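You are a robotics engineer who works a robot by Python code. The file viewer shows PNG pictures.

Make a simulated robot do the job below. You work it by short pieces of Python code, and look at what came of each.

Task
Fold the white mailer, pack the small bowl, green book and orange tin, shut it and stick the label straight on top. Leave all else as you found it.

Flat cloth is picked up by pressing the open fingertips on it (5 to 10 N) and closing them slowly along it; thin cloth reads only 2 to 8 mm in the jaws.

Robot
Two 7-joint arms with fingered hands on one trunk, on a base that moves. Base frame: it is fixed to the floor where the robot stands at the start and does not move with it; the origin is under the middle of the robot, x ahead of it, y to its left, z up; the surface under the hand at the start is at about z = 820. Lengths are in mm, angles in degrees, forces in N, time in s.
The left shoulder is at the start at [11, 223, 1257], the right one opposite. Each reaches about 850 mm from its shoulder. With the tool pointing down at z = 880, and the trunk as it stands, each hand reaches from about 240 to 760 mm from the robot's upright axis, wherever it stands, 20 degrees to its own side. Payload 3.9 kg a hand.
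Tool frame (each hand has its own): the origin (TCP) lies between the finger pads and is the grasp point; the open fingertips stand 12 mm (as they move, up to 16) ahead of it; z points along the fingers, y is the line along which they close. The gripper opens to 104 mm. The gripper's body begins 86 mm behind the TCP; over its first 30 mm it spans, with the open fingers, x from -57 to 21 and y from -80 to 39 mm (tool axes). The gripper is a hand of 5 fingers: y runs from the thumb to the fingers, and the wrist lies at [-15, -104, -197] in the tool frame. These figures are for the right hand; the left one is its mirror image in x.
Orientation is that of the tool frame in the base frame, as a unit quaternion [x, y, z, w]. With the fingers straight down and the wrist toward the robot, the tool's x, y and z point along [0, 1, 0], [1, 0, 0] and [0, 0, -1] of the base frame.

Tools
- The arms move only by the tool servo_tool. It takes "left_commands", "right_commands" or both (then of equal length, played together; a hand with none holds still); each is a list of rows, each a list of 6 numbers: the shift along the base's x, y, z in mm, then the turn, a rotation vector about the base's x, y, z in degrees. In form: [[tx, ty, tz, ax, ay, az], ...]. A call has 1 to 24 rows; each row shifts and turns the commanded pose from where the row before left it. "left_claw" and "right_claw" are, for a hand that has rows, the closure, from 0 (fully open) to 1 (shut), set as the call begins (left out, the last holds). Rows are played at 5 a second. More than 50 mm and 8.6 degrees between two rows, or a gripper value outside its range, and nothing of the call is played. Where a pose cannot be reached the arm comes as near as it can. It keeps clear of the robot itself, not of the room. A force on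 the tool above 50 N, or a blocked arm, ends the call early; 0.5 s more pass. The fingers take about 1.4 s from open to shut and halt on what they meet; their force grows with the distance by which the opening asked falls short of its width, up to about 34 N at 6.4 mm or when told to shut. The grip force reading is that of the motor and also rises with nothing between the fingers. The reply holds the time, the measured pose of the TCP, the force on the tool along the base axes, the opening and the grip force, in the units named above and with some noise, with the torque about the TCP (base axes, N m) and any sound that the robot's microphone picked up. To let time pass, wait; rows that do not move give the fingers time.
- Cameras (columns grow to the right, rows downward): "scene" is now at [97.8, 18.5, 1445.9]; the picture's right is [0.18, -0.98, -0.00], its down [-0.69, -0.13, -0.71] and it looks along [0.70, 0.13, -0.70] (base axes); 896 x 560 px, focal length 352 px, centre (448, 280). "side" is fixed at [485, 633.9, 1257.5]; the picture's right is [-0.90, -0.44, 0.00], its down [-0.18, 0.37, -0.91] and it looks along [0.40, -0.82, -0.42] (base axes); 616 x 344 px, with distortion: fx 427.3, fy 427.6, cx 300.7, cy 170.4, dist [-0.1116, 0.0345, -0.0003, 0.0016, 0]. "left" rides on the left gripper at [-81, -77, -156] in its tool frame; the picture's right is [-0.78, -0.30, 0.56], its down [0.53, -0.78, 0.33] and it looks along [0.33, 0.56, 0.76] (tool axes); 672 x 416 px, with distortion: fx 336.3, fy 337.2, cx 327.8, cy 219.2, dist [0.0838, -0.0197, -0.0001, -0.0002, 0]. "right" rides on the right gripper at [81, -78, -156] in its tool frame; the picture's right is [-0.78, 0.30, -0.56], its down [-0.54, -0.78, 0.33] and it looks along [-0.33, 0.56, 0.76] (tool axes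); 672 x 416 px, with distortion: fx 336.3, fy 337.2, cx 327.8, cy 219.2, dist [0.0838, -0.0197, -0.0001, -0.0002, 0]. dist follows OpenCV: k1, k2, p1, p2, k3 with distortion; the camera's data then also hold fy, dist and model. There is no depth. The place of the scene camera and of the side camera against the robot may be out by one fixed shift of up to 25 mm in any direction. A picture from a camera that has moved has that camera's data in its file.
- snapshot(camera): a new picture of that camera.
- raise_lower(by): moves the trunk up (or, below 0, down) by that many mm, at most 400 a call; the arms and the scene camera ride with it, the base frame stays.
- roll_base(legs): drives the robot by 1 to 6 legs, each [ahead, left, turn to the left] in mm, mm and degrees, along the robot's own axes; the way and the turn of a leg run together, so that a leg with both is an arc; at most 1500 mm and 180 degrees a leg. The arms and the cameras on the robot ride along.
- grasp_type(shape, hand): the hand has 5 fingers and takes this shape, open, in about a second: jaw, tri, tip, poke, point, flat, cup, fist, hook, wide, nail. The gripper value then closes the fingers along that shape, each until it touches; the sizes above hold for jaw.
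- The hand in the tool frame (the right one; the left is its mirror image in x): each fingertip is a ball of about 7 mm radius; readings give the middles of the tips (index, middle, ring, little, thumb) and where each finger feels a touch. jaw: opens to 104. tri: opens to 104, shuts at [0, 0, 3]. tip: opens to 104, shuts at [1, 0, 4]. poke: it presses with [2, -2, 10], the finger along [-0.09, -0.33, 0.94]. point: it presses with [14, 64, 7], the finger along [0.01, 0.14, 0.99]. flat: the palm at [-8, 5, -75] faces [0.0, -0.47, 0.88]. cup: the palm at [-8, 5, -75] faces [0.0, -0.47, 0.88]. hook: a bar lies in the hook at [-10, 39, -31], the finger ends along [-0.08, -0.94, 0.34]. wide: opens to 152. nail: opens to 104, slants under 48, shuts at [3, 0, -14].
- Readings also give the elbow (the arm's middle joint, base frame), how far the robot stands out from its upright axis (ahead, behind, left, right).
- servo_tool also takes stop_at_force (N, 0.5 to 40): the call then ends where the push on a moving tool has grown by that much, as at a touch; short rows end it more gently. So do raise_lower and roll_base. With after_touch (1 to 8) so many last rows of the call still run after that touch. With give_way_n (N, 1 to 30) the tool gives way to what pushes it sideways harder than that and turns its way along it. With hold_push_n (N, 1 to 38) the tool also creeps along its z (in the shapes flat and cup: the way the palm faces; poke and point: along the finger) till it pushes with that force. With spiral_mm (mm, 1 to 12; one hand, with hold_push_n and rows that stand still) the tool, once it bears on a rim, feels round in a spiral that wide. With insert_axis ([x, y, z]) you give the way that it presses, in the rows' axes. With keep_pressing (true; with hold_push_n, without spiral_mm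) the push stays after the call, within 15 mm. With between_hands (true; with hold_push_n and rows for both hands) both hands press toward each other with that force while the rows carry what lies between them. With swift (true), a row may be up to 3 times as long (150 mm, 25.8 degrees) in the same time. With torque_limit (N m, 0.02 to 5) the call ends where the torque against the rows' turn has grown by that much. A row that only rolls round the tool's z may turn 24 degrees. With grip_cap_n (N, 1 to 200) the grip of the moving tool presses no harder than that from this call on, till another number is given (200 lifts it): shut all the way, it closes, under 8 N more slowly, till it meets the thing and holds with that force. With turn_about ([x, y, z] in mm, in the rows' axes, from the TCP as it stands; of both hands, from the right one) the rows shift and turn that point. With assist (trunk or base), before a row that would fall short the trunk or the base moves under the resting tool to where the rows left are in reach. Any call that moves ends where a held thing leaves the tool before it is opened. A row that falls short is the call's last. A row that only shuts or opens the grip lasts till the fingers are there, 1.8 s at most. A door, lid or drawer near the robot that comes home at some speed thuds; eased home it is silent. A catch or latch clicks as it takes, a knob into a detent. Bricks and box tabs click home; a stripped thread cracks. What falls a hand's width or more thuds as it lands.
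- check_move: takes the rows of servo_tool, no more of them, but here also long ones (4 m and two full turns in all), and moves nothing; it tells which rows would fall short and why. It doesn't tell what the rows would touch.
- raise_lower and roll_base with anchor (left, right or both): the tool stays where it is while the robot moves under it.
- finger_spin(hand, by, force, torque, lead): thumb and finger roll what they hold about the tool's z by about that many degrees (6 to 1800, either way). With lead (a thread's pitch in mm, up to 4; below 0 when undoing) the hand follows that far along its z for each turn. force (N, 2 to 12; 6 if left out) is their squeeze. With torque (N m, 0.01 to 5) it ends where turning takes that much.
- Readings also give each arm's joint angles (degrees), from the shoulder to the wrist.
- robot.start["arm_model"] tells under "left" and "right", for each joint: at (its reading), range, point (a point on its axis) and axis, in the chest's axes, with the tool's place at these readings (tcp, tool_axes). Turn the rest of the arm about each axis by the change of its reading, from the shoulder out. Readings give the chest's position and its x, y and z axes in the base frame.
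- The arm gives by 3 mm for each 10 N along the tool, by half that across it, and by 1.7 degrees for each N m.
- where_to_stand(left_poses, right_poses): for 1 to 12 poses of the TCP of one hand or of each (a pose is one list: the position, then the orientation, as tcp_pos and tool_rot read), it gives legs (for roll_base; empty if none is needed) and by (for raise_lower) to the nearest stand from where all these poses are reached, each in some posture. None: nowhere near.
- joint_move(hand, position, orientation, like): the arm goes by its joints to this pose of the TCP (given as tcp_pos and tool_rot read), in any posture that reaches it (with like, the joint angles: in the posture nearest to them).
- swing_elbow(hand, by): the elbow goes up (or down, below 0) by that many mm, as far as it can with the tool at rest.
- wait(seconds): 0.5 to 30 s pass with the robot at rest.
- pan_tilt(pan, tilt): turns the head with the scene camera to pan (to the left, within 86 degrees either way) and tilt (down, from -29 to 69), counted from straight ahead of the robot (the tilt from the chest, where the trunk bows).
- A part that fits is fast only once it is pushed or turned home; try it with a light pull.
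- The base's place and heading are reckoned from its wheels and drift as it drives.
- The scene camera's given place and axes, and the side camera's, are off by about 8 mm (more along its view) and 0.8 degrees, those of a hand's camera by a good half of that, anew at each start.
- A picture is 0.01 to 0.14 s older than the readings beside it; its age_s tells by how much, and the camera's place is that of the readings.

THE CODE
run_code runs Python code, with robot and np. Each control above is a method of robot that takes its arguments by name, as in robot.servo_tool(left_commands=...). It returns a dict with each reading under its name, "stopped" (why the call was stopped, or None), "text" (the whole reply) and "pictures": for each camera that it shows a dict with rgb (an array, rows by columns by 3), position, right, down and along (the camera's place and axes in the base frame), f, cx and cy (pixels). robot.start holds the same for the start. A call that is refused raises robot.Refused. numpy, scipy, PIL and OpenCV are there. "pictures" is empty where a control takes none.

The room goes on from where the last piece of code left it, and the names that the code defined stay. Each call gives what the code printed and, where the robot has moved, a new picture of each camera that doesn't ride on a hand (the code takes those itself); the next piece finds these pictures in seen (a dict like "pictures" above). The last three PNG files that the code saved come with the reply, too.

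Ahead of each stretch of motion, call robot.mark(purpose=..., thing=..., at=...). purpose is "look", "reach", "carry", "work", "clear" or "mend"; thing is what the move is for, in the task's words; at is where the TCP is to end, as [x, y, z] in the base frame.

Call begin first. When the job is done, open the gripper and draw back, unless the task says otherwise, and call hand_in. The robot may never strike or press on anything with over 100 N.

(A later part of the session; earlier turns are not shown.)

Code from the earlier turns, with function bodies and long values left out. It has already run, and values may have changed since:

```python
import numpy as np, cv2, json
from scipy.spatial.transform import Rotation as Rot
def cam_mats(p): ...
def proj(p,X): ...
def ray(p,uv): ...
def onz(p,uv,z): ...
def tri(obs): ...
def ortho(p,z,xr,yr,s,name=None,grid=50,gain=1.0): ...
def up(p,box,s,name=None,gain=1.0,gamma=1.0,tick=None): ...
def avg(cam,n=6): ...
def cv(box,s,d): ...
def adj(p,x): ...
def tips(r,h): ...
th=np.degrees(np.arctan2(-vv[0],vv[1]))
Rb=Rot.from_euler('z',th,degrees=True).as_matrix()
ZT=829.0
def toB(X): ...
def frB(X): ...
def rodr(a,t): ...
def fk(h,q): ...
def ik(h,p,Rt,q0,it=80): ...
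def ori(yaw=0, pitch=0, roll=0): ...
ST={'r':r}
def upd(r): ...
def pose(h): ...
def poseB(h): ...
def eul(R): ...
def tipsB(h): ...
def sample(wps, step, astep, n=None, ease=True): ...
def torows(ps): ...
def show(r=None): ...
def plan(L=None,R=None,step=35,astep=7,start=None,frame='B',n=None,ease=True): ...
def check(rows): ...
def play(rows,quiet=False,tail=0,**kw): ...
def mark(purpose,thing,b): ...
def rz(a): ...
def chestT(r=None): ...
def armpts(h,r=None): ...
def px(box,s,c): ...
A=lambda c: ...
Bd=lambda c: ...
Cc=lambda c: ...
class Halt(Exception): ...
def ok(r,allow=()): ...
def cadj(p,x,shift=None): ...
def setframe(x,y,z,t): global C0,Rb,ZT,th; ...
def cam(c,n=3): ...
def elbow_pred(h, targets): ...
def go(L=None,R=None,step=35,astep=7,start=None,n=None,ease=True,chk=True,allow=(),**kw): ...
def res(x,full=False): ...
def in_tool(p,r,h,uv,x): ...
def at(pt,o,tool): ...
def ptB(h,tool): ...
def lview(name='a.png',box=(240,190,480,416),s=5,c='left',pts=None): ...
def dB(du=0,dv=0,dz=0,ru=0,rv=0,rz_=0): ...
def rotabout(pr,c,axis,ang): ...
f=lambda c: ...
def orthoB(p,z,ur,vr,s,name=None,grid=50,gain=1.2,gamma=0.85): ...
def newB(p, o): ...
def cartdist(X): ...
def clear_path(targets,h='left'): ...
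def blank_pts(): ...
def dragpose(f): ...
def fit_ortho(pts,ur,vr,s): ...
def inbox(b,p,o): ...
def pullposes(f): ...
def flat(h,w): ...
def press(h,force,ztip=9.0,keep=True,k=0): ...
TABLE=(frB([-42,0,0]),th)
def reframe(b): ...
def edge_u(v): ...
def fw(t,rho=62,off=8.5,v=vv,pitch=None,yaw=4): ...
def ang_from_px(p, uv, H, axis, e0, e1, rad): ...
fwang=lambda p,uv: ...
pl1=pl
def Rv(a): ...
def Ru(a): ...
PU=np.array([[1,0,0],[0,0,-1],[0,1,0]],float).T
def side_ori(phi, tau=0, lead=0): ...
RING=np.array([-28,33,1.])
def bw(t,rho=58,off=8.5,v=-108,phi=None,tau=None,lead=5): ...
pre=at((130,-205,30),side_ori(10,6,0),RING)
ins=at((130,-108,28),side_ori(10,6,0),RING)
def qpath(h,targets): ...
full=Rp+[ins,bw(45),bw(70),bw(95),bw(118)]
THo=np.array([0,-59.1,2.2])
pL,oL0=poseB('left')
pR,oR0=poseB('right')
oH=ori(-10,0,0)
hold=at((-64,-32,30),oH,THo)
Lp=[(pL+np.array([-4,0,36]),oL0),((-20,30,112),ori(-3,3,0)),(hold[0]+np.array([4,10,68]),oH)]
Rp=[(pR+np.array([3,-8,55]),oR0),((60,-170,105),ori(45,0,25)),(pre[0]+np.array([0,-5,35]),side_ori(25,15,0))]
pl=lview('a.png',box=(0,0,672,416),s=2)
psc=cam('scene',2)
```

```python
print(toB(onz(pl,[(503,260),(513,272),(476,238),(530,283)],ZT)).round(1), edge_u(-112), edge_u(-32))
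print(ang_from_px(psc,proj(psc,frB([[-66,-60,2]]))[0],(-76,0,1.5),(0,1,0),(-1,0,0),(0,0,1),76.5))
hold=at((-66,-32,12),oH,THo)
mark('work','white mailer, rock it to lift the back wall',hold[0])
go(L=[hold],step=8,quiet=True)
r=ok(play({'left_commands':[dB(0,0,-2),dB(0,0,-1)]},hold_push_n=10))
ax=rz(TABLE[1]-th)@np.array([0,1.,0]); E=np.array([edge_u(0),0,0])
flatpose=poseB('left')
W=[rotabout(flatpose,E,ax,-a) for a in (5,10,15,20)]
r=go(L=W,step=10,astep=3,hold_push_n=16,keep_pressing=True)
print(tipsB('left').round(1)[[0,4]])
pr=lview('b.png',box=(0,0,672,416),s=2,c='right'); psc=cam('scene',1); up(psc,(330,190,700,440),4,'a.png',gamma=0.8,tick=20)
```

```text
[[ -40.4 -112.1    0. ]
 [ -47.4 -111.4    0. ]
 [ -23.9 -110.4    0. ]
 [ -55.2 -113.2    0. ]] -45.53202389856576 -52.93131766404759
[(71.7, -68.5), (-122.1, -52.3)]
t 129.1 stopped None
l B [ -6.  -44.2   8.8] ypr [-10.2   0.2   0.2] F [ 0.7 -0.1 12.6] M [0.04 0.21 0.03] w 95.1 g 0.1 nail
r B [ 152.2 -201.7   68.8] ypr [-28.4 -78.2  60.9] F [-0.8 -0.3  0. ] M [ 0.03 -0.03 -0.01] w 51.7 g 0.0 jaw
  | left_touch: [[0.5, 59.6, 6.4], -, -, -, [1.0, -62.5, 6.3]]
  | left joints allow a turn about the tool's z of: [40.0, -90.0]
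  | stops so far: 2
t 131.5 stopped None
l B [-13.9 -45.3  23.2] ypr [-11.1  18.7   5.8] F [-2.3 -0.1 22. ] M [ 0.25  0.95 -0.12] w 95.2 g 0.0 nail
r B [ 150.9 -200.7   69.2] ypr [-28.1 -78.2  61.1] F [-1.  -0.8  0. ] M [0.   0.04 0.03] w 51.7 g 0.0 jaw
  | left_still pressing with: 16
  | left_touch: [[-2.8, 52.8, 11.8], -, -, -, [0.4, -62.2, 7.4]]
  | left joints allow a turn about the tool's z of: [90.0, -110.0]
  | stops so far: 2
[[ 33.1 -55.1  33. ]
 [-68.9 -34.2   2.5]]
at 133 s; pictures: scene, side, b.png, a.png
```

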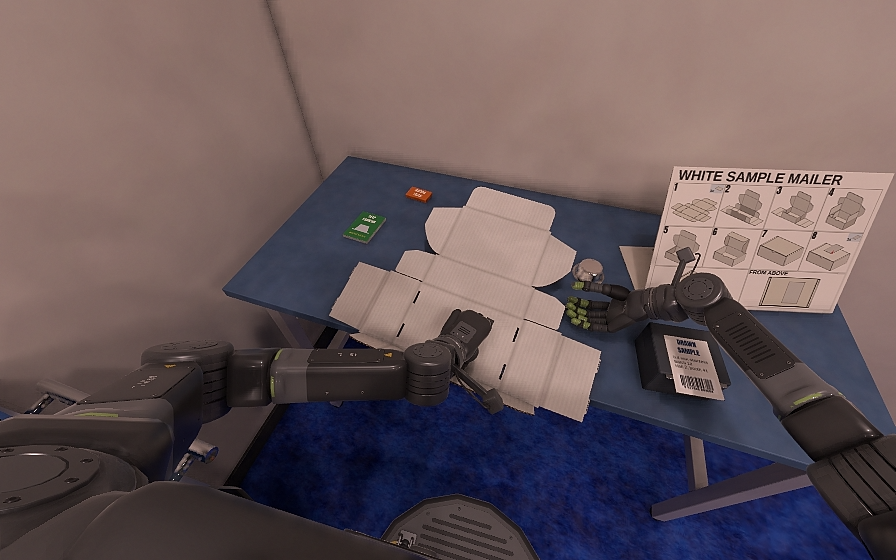

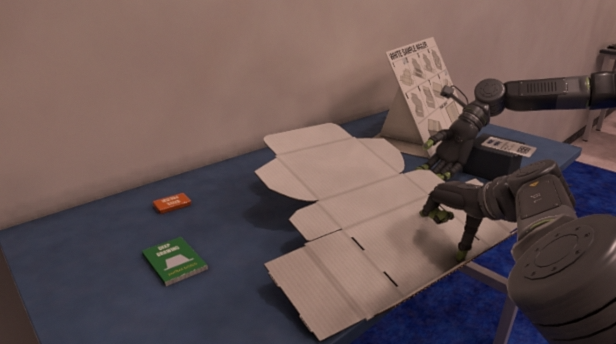

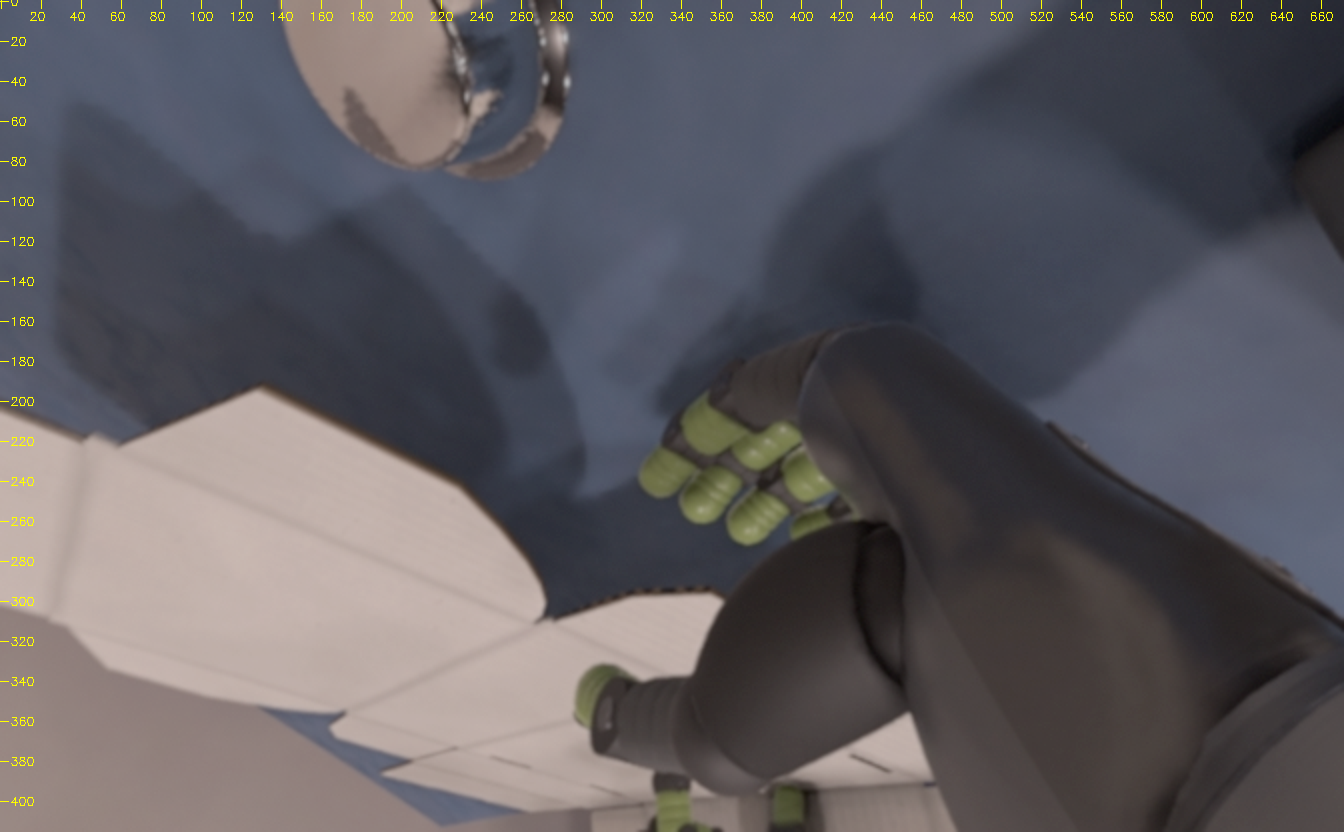

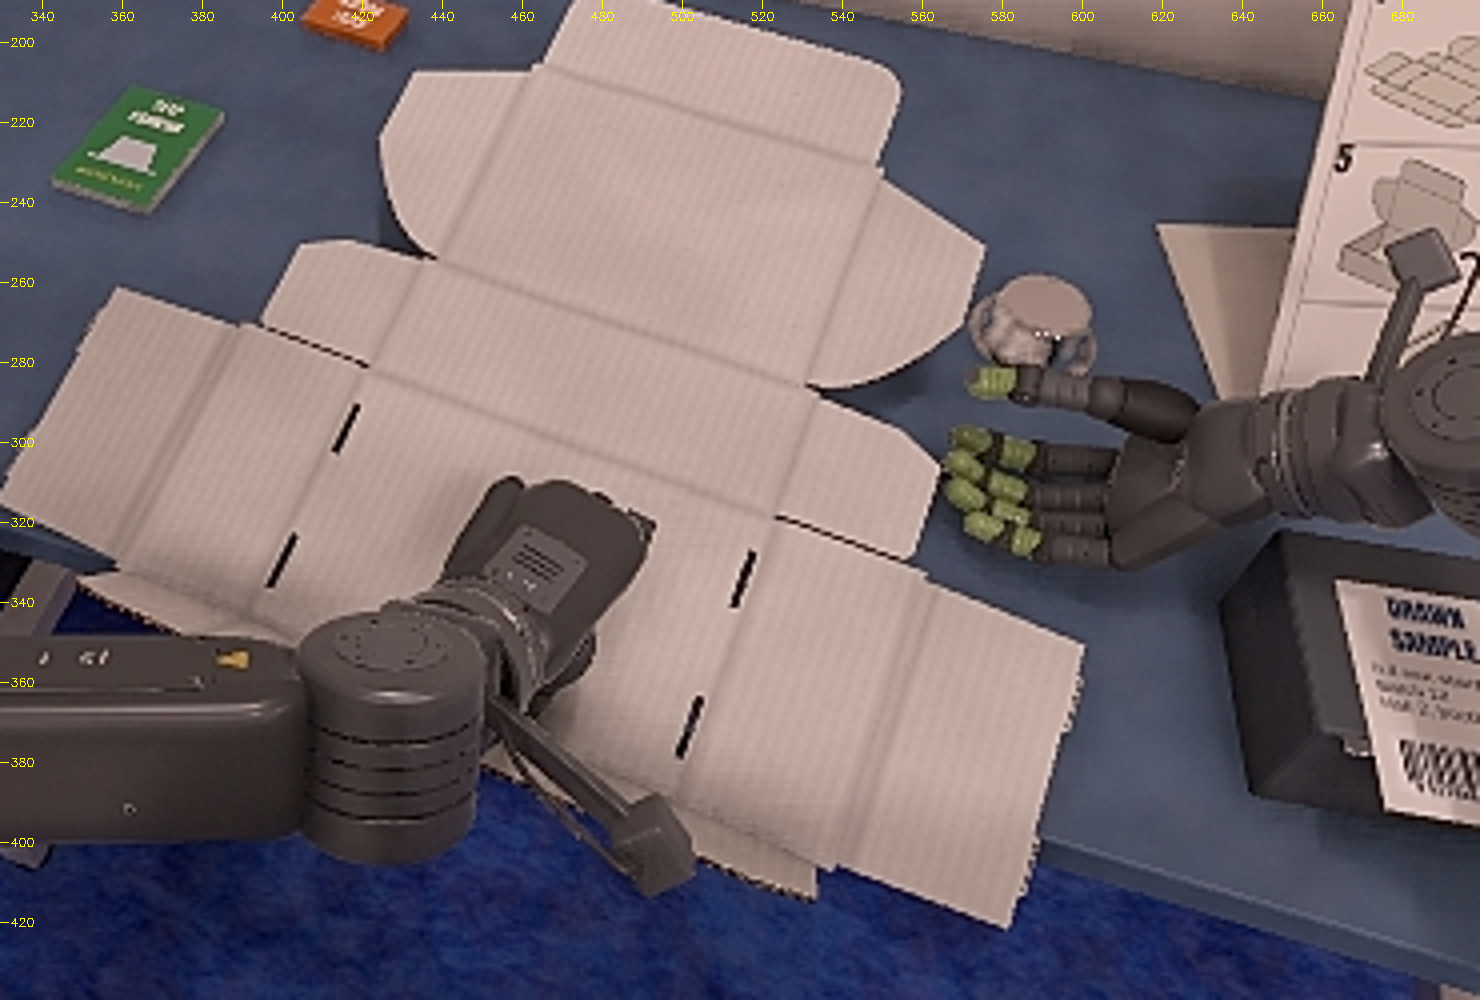

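```python
S=lambda c:px((330,190),4,c)
for n,a,b in [('beRo',(355.5,294.5),(941,467)),('beRc',(315,296),(903,430)),('lhR',(272,310),(806,385)),('dRt',(130,192),(985,246)),('BL',(229,373.5),(368,367))]:
    X,e=tri([(pr,a),(psc,S(b))]); print(n,toB(X).round(1),e)
print(tipsB('right').round(1)); print(ST['r']['left_fingertips'])
```

```text
beRo [ 126.4 -191.9   50.9] [1.1, 1.1]
beRc [ 139.7 -167.5   55.3] [0.4, 0.4]
lhR [ 144.8 -113.3   57.4] [2.9, 2.9]
dRt [ 259.8 -180.3   87.7] [1.3, 1.3]
BL [ 72.7 118.1  44.7] [0.8, 0.8]
[[ 162.2 -199.9   37.4]
 [ 145.6 -200.3   34.9]
 [ 130.5 -204.1   30.9]
 [ 116.6 -217.6   27.7]
 [ 144.5 -194.2  101.8]]
[[-1.1, 48.6, 6.0], [8.0, -4.4, -46.9], [24.6, -6.8, -55.3], [37.2, -7.7, -62.8], [0.2, -59.8, 1.6]]
at 133 s; pictures: none, as the robot has not moved
```

```python
RING=np.array([-27,34,0.5])
ins=at((128,-117,34),side_ori(12,3,0),RING)
mark('reach','white mailer, back wall',ins[0])
r=go(R=[at((129,-170,33),side_ori(12,5,0),RING),ins],step=5,stop_at_force=3,allow=('force',))
print(tipsB('right').round(1))
pr=lview('b.png',box=(0,0,672,416),s=2,c='right'); psc=cam('scene',1); up(psc,(330,190,700,440),4,'a.png',gamma=0.8,tick=20)
```

```text
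t 138.4 stopped None
l B [-16.3 -45.1  22.6] ypr [-11.3  18.6   5.7] F [-4.4  1.6 16.7] M [ 0.17  0.71 -0.04] w 86.3 g 0.1 nail
r B [ 148.1 -117.    73.1] ypr [-15.6 -77.5  74.5] F [ 0.7 -1.1  0.5] M [ 0.02 -0.01  0.01] w 51.7 g 0.0 jaw
  | left_still pressing with: 16
  | left_touch: [[-3.1, 53.2, 11.1], -, -, -, [-0.4, -65.6, 7.0]]
  | right_touch: [-, -, -, [-48.4, 13.6, -74.0], -]
  | right joints allow a turn about the tool's z of: [30.0, -50.0]
  | stops so far: 2
[[ 160.4 -115.1   41.7]
 [ 143.9 -115.1   38.7]
 [ 128.8 -118.5   34.2]
 [ 114.8 -130.    30.6]
 [ 140.9 -111.7  105.8]]
at 140 s; pictures: scene, side, b.png, a.png
```

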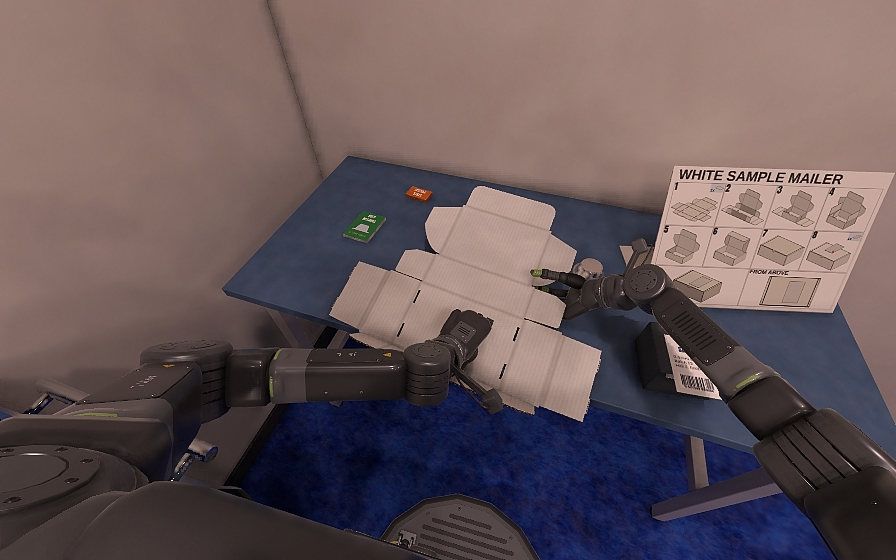

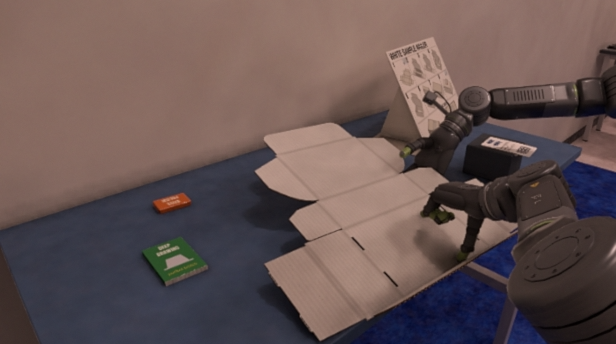

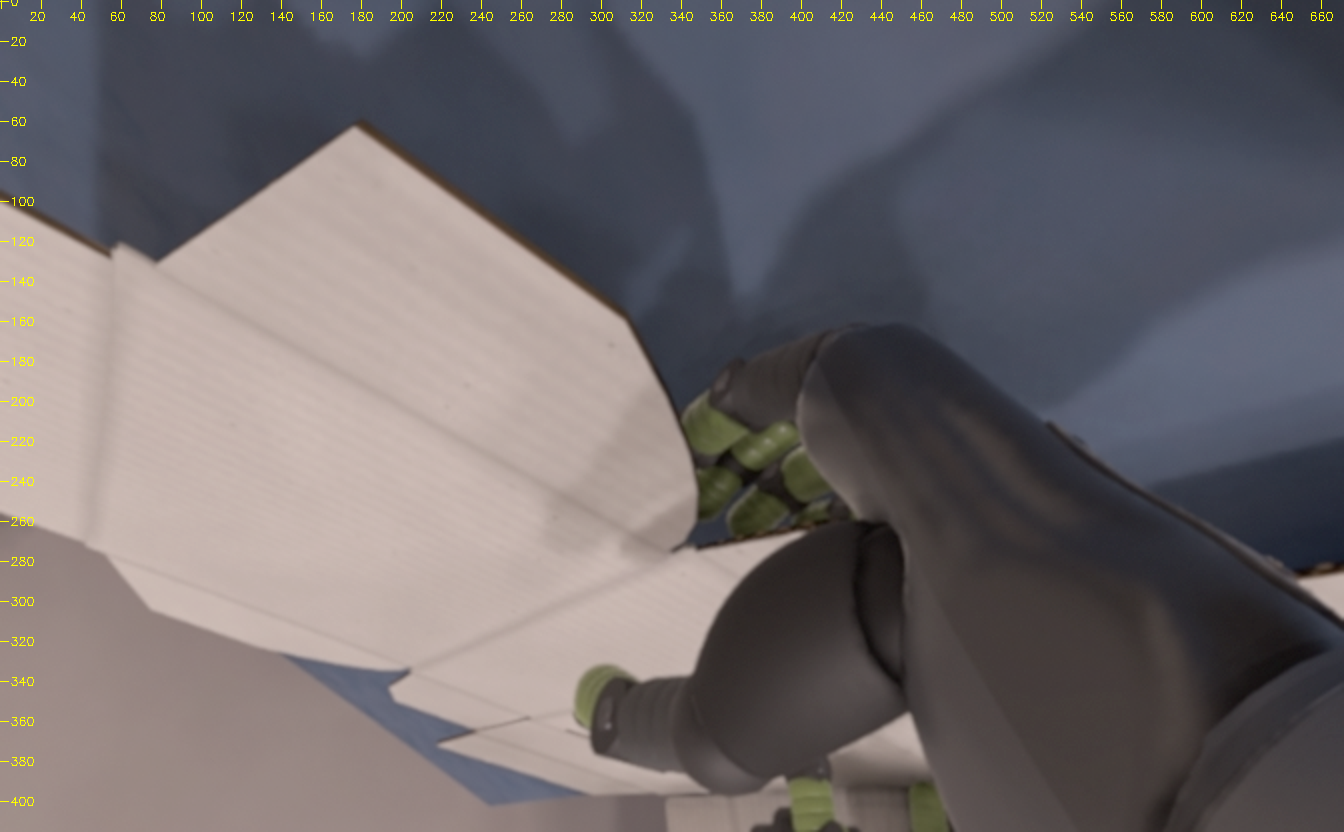

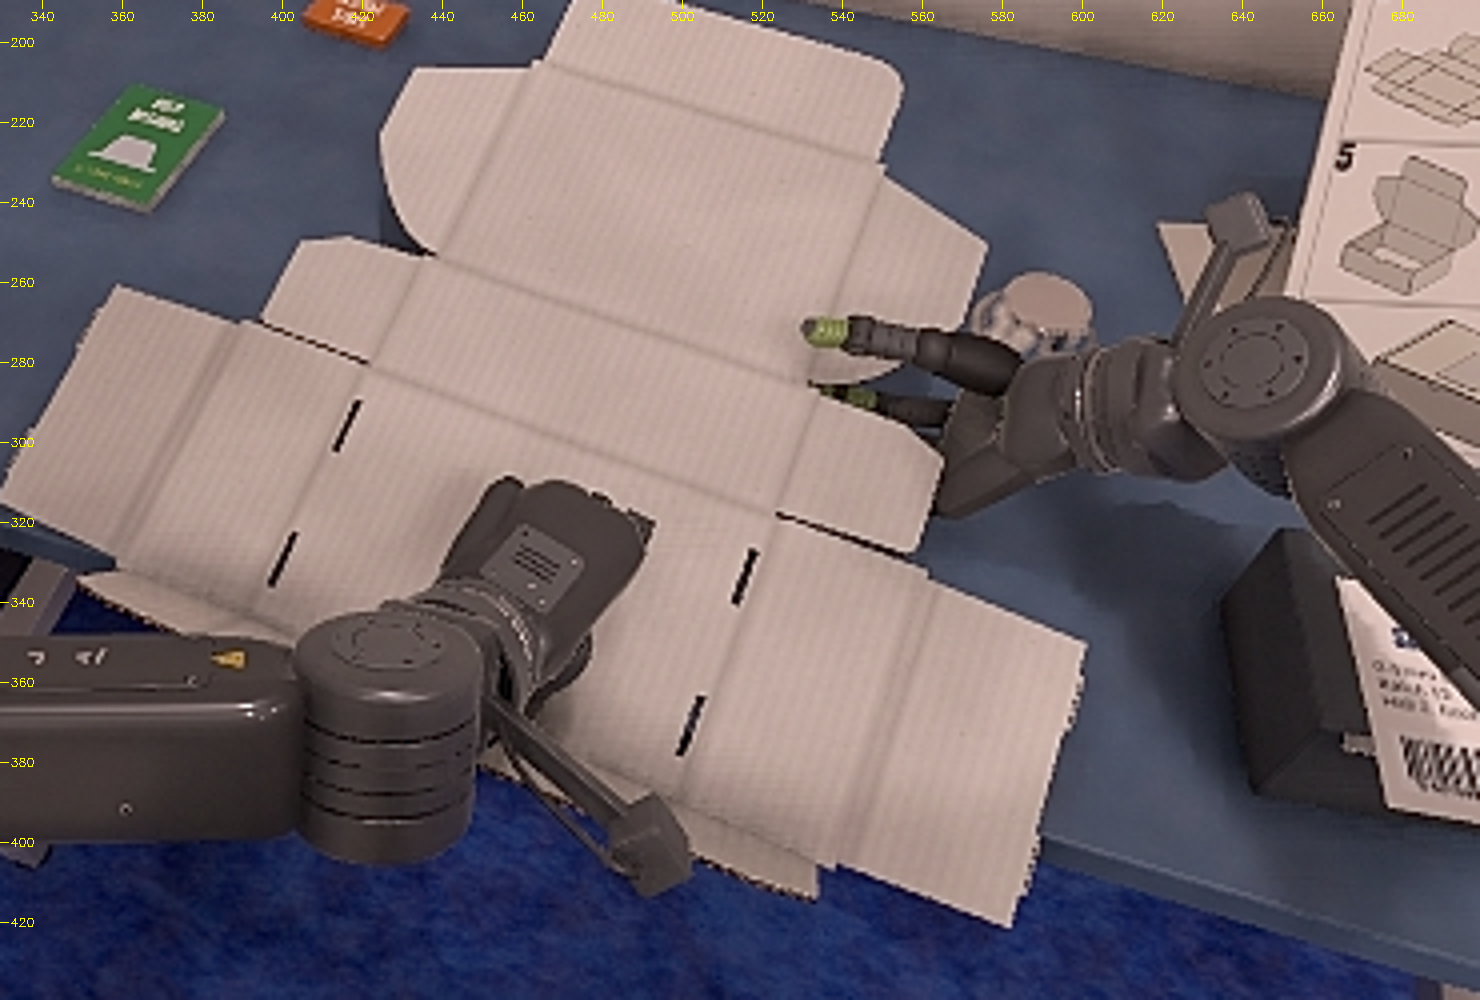

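```python
def bw(t,beta=0,rho=58,off=8.5,v=-115,phi=None,tau=None,lead=None,hu=77):
    b=np.radians(beta); H=np.array([-47+(hu+47)*np.cos(b),v,1.5+(hu+47)*np.sin(b)])
    a=np.radians(t); e=np.array([np.cos(a),0,np.sin(a)]); n=np.array([np.sin(a),0,-np.cos(a)])
    if phi is None: phi=min(t,92)
    if tau is None: tau=np.interp(t,[20,100],[0,16])
    if lead is None: lead=np.interp(t,[15,45],[0,12])
    return at(H+rho*e+off*n,side_ori(phi,tau,lead),RING)
tilt=poseB('left')
fs=np.linspace(0,1,11)
Rw=[bw(15+45*f,17*(1-f),v=-117+2*f) for f in fs]
Lw=[rotabout(tilt,E,ax,20.5*f) for f in fs]
rows={'left_commands':torows([pose('left')]+[(frB(p),Rb@o) for p,o in Lw]),'right_commands':torows([pose('right')]+[(frB(p),Rb@o) for p,o in Rw])}
c=check(rows); assert 'every row' in c['text']
mark('work','white mailer, back wall',bw(116)[0])
r=ok(play(rows,tail=2))
print(tipsB('right').round(1),tipsB('left').round(1)[[0,4]])
pl=lview('b.png',box=(0,0,672,416),s=2); psc=cam('scene',1); up(psc,(330,130,700,440),4,'a.png',gamma=0.8,tick=20)
```

```text
CHECK: every row is in reach
left fingertips at the last pose, as now bent (base frame): [[588.0, -70.0, 817.0], [551.0, -31.0, 868.0], [558.0, -17.0, 877.0], [564.0, -6.0, 884.0], [501.0, -7.0, 821.0]]
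right fingertips at the last pose, as now bent (base frame): [[644.0, -158.0, 895.0], [636.0, -156.0, 881.0], [628.0, -159.0, 867.0], [618.0, -169.0, 854.0], [586.0, -142.0, 925.0]]
t 145.2 stopped None
l B [ -8.2 -45.4  12.8] ypr [-10.3   1.5  -0.4] F [-4.2  1.  19.5] M [-0.17 -0.63  0.05] w 86.5 g 0.1 nail
r B [  99.1 -117.8   86.9] ypr [  9.1 -30.9  87.3] F [ 3.2 -1.1 -0.6] M [-0.01 -0.03 -0.06] w 50.8 g 0.0 jaw
  | left_mean force: [-3.76, 2.86, 19.3]
  | left_touch: [[-3.3, 52.7, 11.3], -, -, -, [-1.7, -61.2, 7.9]]
  | right_mean force: [2.61, -2.52, -0.81]
  | right_touch: [[5.5, 27.5, 5.0], [-11.2, 26.6, 4.6], -, -, -]
  | left joints allow a turn about the tool's z of: [50.0, -90.0]
  | right joints allow a turn about the tool's z of: [90.0, -60.0]
  | stops so far: 2
[[ 128.8 -107.9   75.7]
 [ 120.7 -111.4   60.5]
 [ 114.4 -116.2   46.2]
 [ 110.3 -129.8   32.4]
 [  69.8 -119.2  103.8]] [[ 38.1 -53.8   8.5]
 [-64.  -36.    9.1]]
at 147 s; pictures: scene, side, b.png, a.png
```

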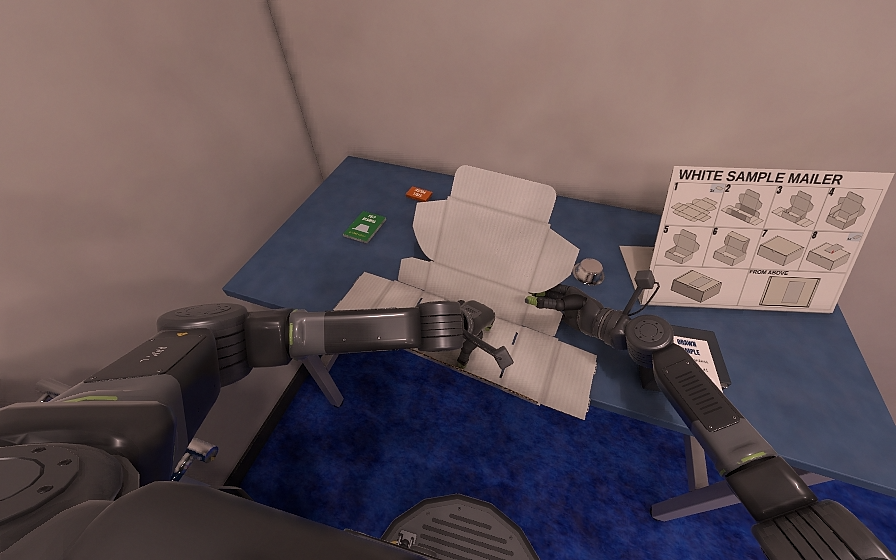

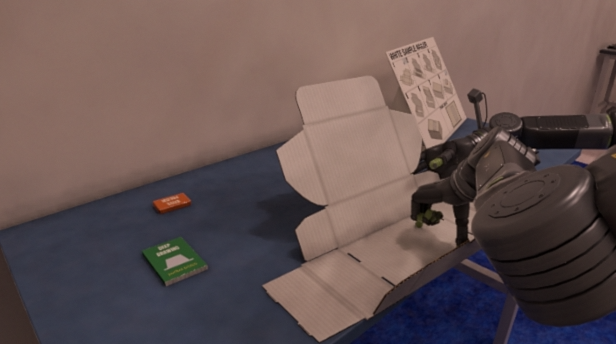

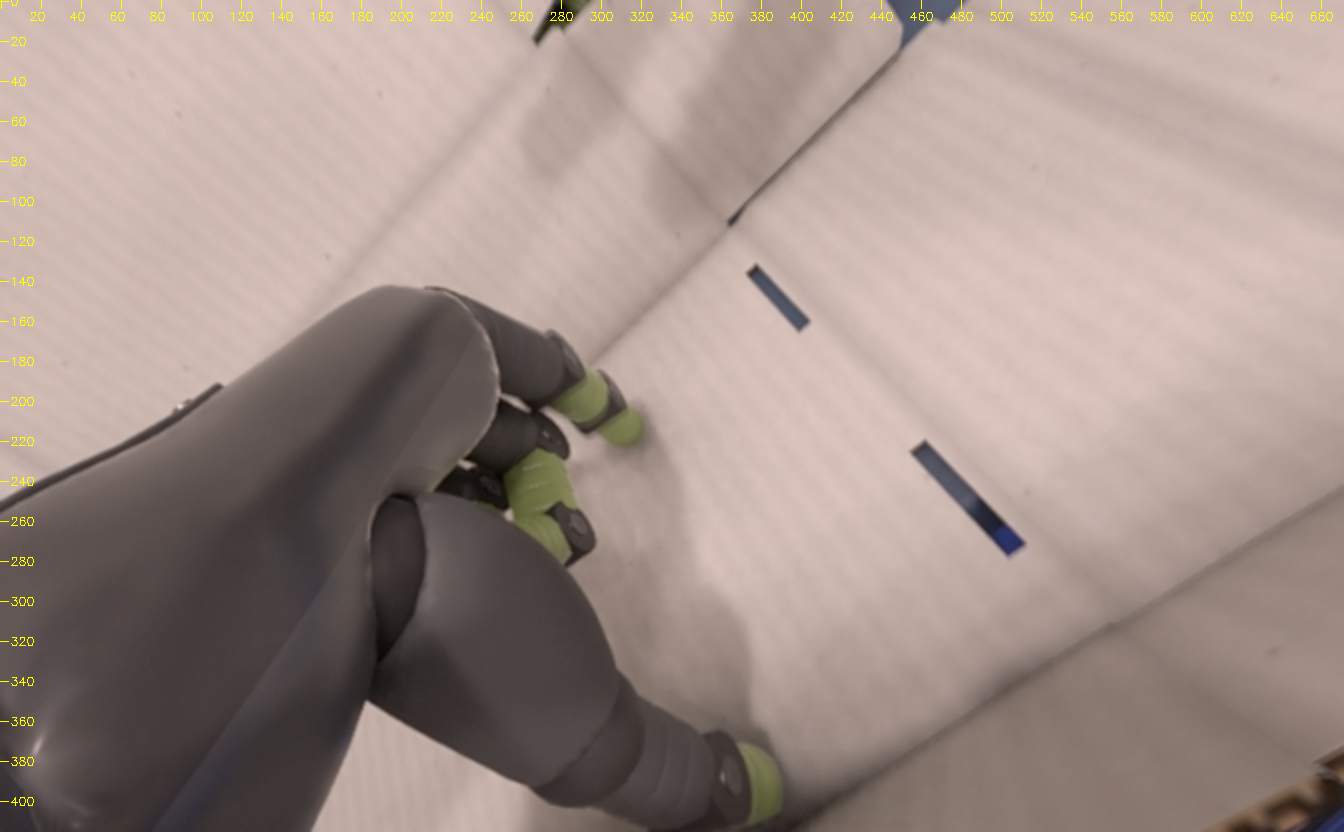

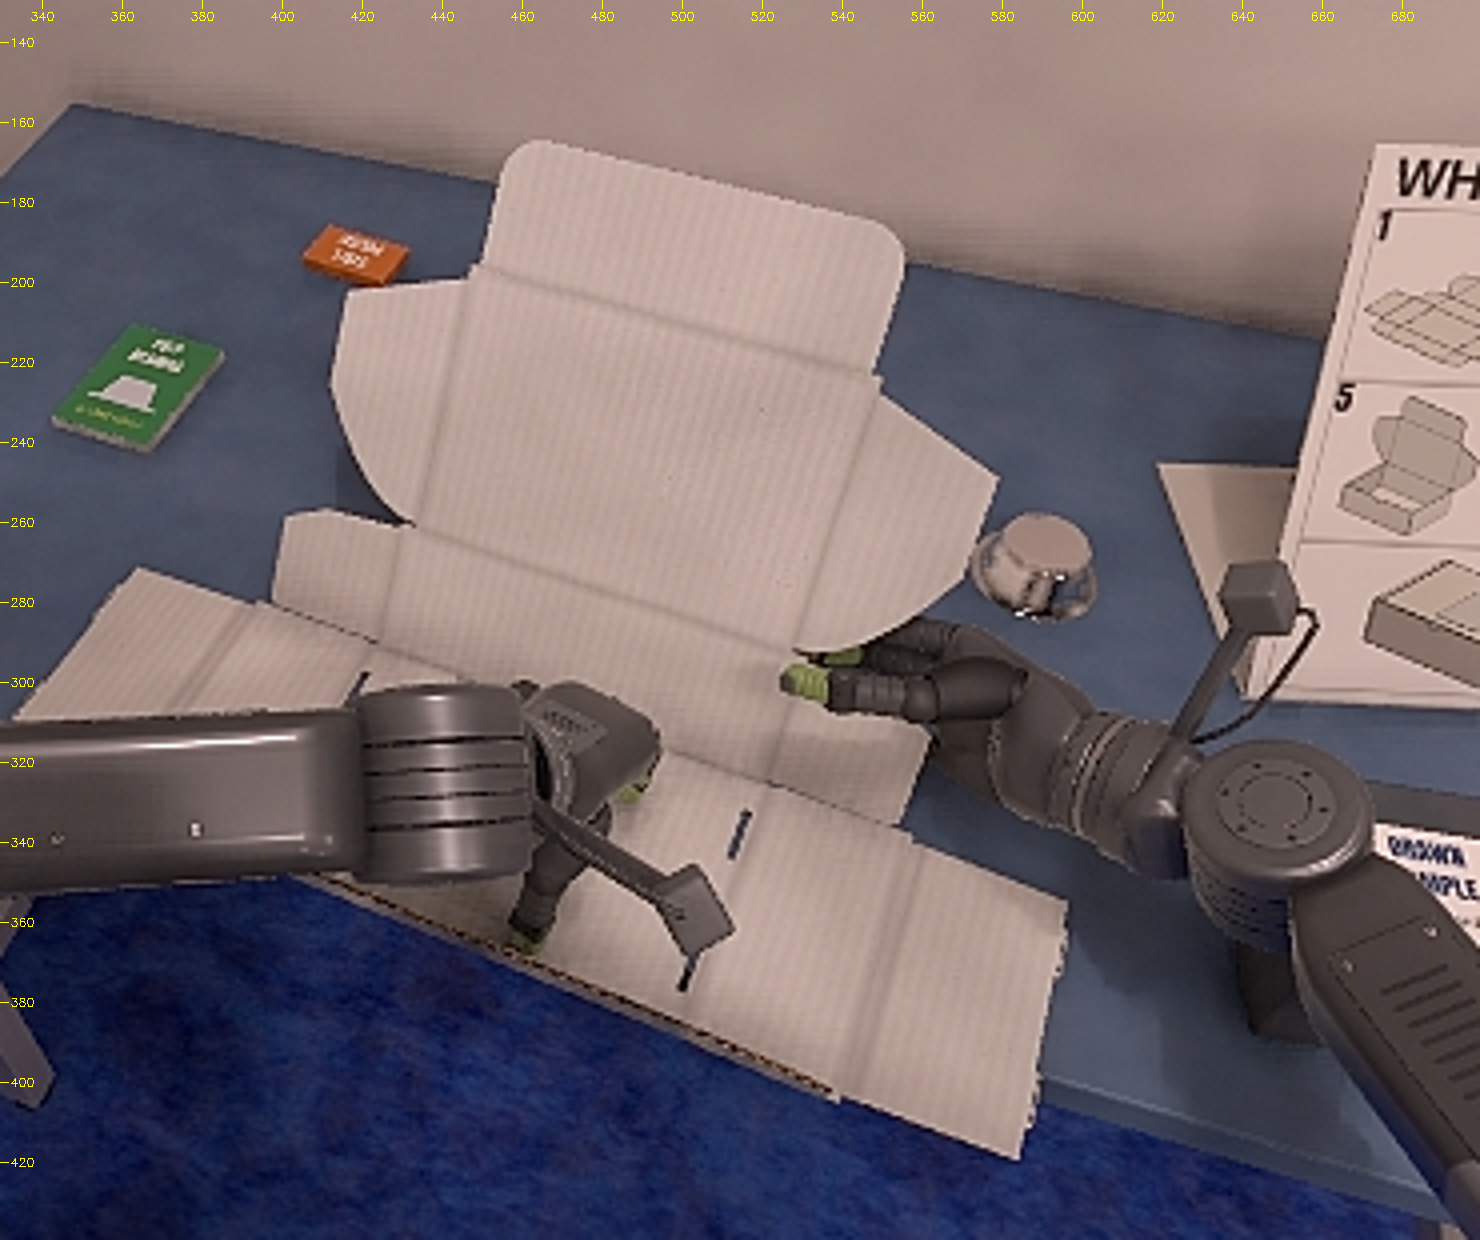

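```python
print(toB(onz(pl,[(365,111),(389,148),(484,249)],ZT+2)).round(1))
r=go(R=[bw(t,v=-114,rho=np.interp(t,[60,118],[58,60]),phi=min(t,100)) for t in (72,85,98,108,118)],step=10,astep=6,tail=3)
print(tipsB('right').round(1),tipsB('left').round(1)[[0,4]])
pr=lview('b.png',box=(0,0,672,416),s=2,c='right'); ps_=cam('side',1); up(ps_,(200,20,616,344),3,'a.png',gamma=0.8,tick=20)
```

```text
[[  78.6 -119.2    2. ]
 [  40.5 -113.8    2. ]
 [ -41.7 -112.3    2. ]]
t 152.0 stopped None
l B [ -8.2 -43.4  12.5] ypr [-10.2   0.9  -0.1] F [-4.1  1.  19.1] M [-0.06 -0.27 -0.09] w 84.6 g 0.1 nail
r B [  18.1 -114.3   81.3] ypr [14.2  6.4 72.2] F [ 3.4 -0.2 -0.2] M [ 0.02 -0.06  0.02] w 51.4 g 0.0 jaw
  | left_mean force: [-2.82, 2.96, 19.25]
  | left_touch: [[-4.1, 55.1, 10.4], -, -, -, [0.1, -61.8, 8.4]]
  | right_mean force: [2.74, -1.66, 0.21]
  | right_touch: [-, [-12.3, 26.4, 6.7], [-29.2, 29.0, 2.3], -, -]
  | right joints allow a turn about the tool's z of: [0.0, -80.0]
  | stops so far: 2
[[  48.5 -100.8   89.6]
 [  50.9 -106.1   73.5]
 [  55.7 -112.8   59.4]
 [  62.6 -127.9   48.4]
 [ -14.9 -119.5   76.2]] [[ 41.3 -53.5   9.1]
 [-62.8 -34.9  10.6]]
at 154 s; pictures: scene, side, b.png, a.png
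```

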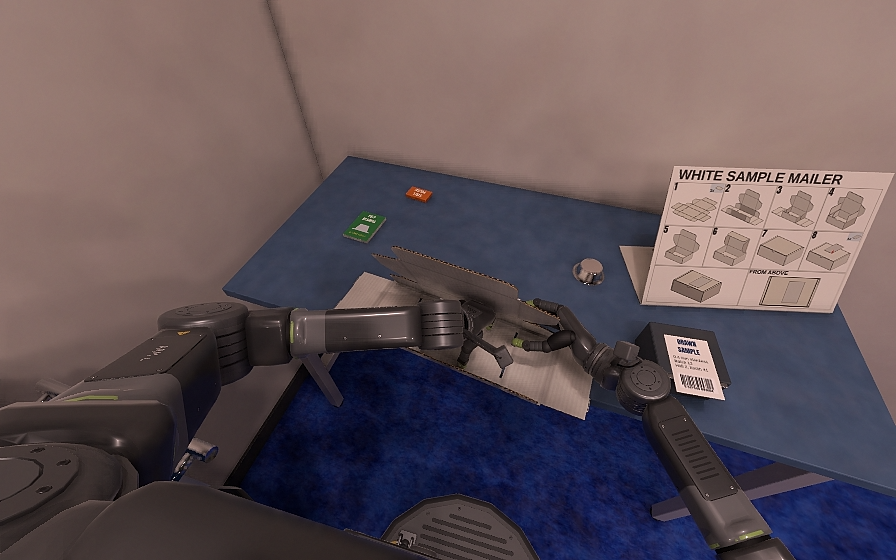

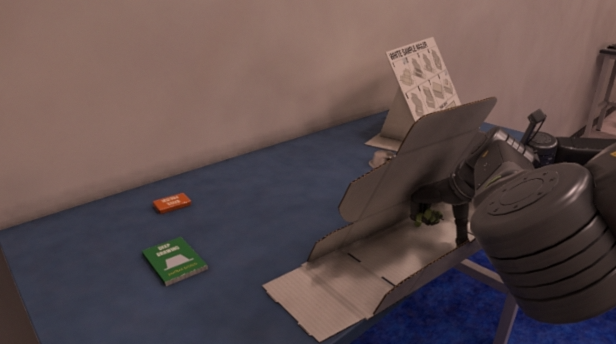

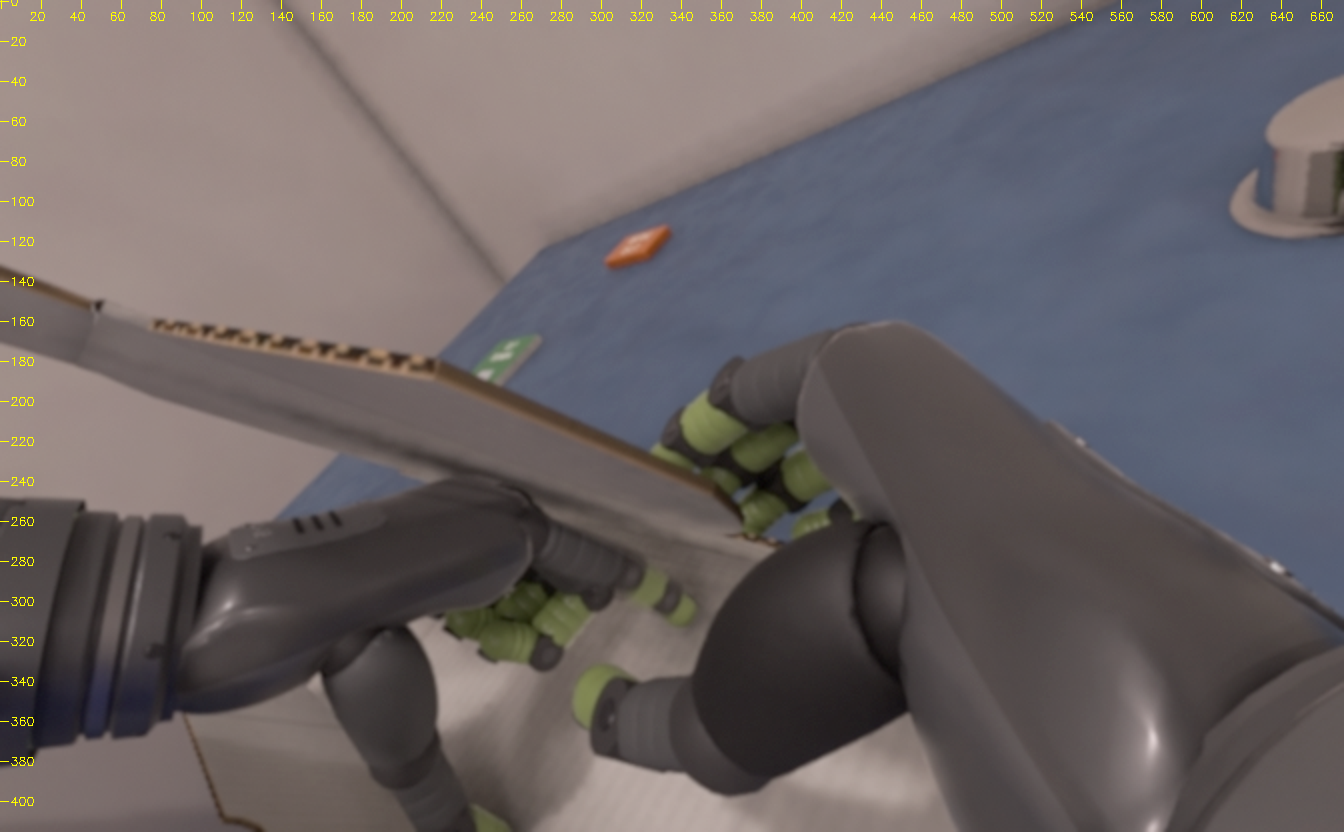

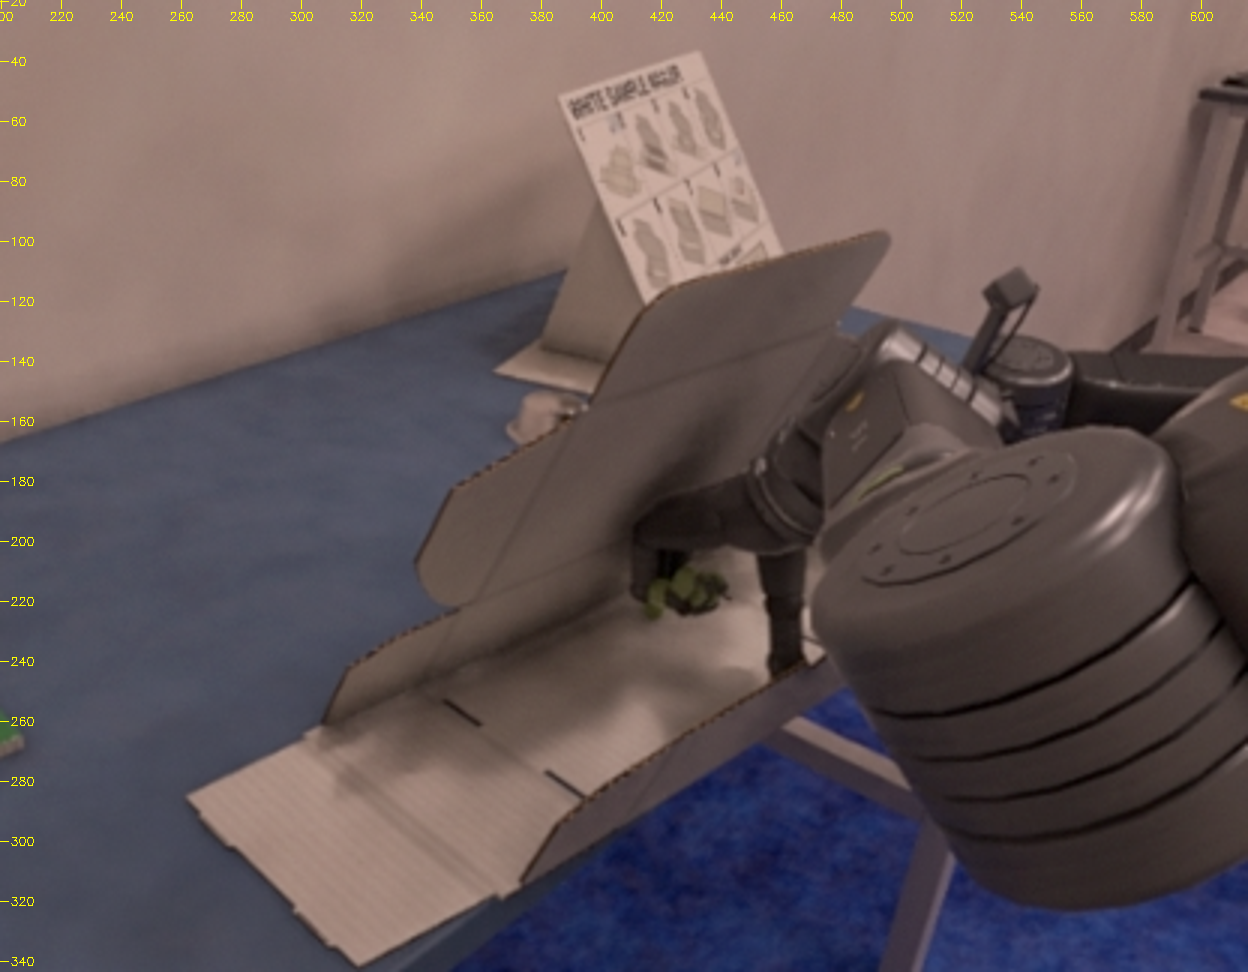

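```python
mark('clear','white mailer, back wall',bw(62,v=-165)[0])
r=go(R=[bw(100,v=-114,rho=60,phi=95),bw(82,v=-115,rho=58,phi=85),bw(68,v=-128,rho=54,phi=76,tau=14),bw(60,v=-168,rho=54,phi=72,tau=14)],step=14,astep=6,tail=1)
print(tipsB('right').round(1))
pr=lview('b.png',box=(0,0,672,416),s=2,c='right'); psc=cam('scene',1); up(psc,(330,130,700,440),4,'a.png',gamma=0.8,tick=20)
```

```text
t 156.1 stopped None
l B [ -7.9 -45.2  11.8] ypr [-10.5   1.   -0.1] F [-2.3  0.7 18.3] M [-0.07 -0.27 -0.11] w 86.6 g 0.0 nail
r B [  88.3 -165.    80.2] ypr [  8.5 -20.4  79.6] F [ 0.  -0.5 -0.3] M [ 0.04  0.01 -0.03] w 52.5 g 0.0 jaw
  | left_touch: [[-3.0, 56.2, 10.2], -, -, -, [0.0, -62.3, 8.5]]
  | right_touch: [-, [-9.1, 27.3, 5.0], -, -, -]
  | right joints allow a turn about the tool's z of: [110.0, -60.0]
  | stops so far: 2
[[ 120.4 -155.2   73.5]
 [ 114.6 -159.5   57.6]
 [ 110.8 -166.7   43.4]
 [ 110.5 -181.1   30.3]
 [  56.3 -166.6   91.1]]
at 157 s; pictures: scene, side, b.png, a.png
```

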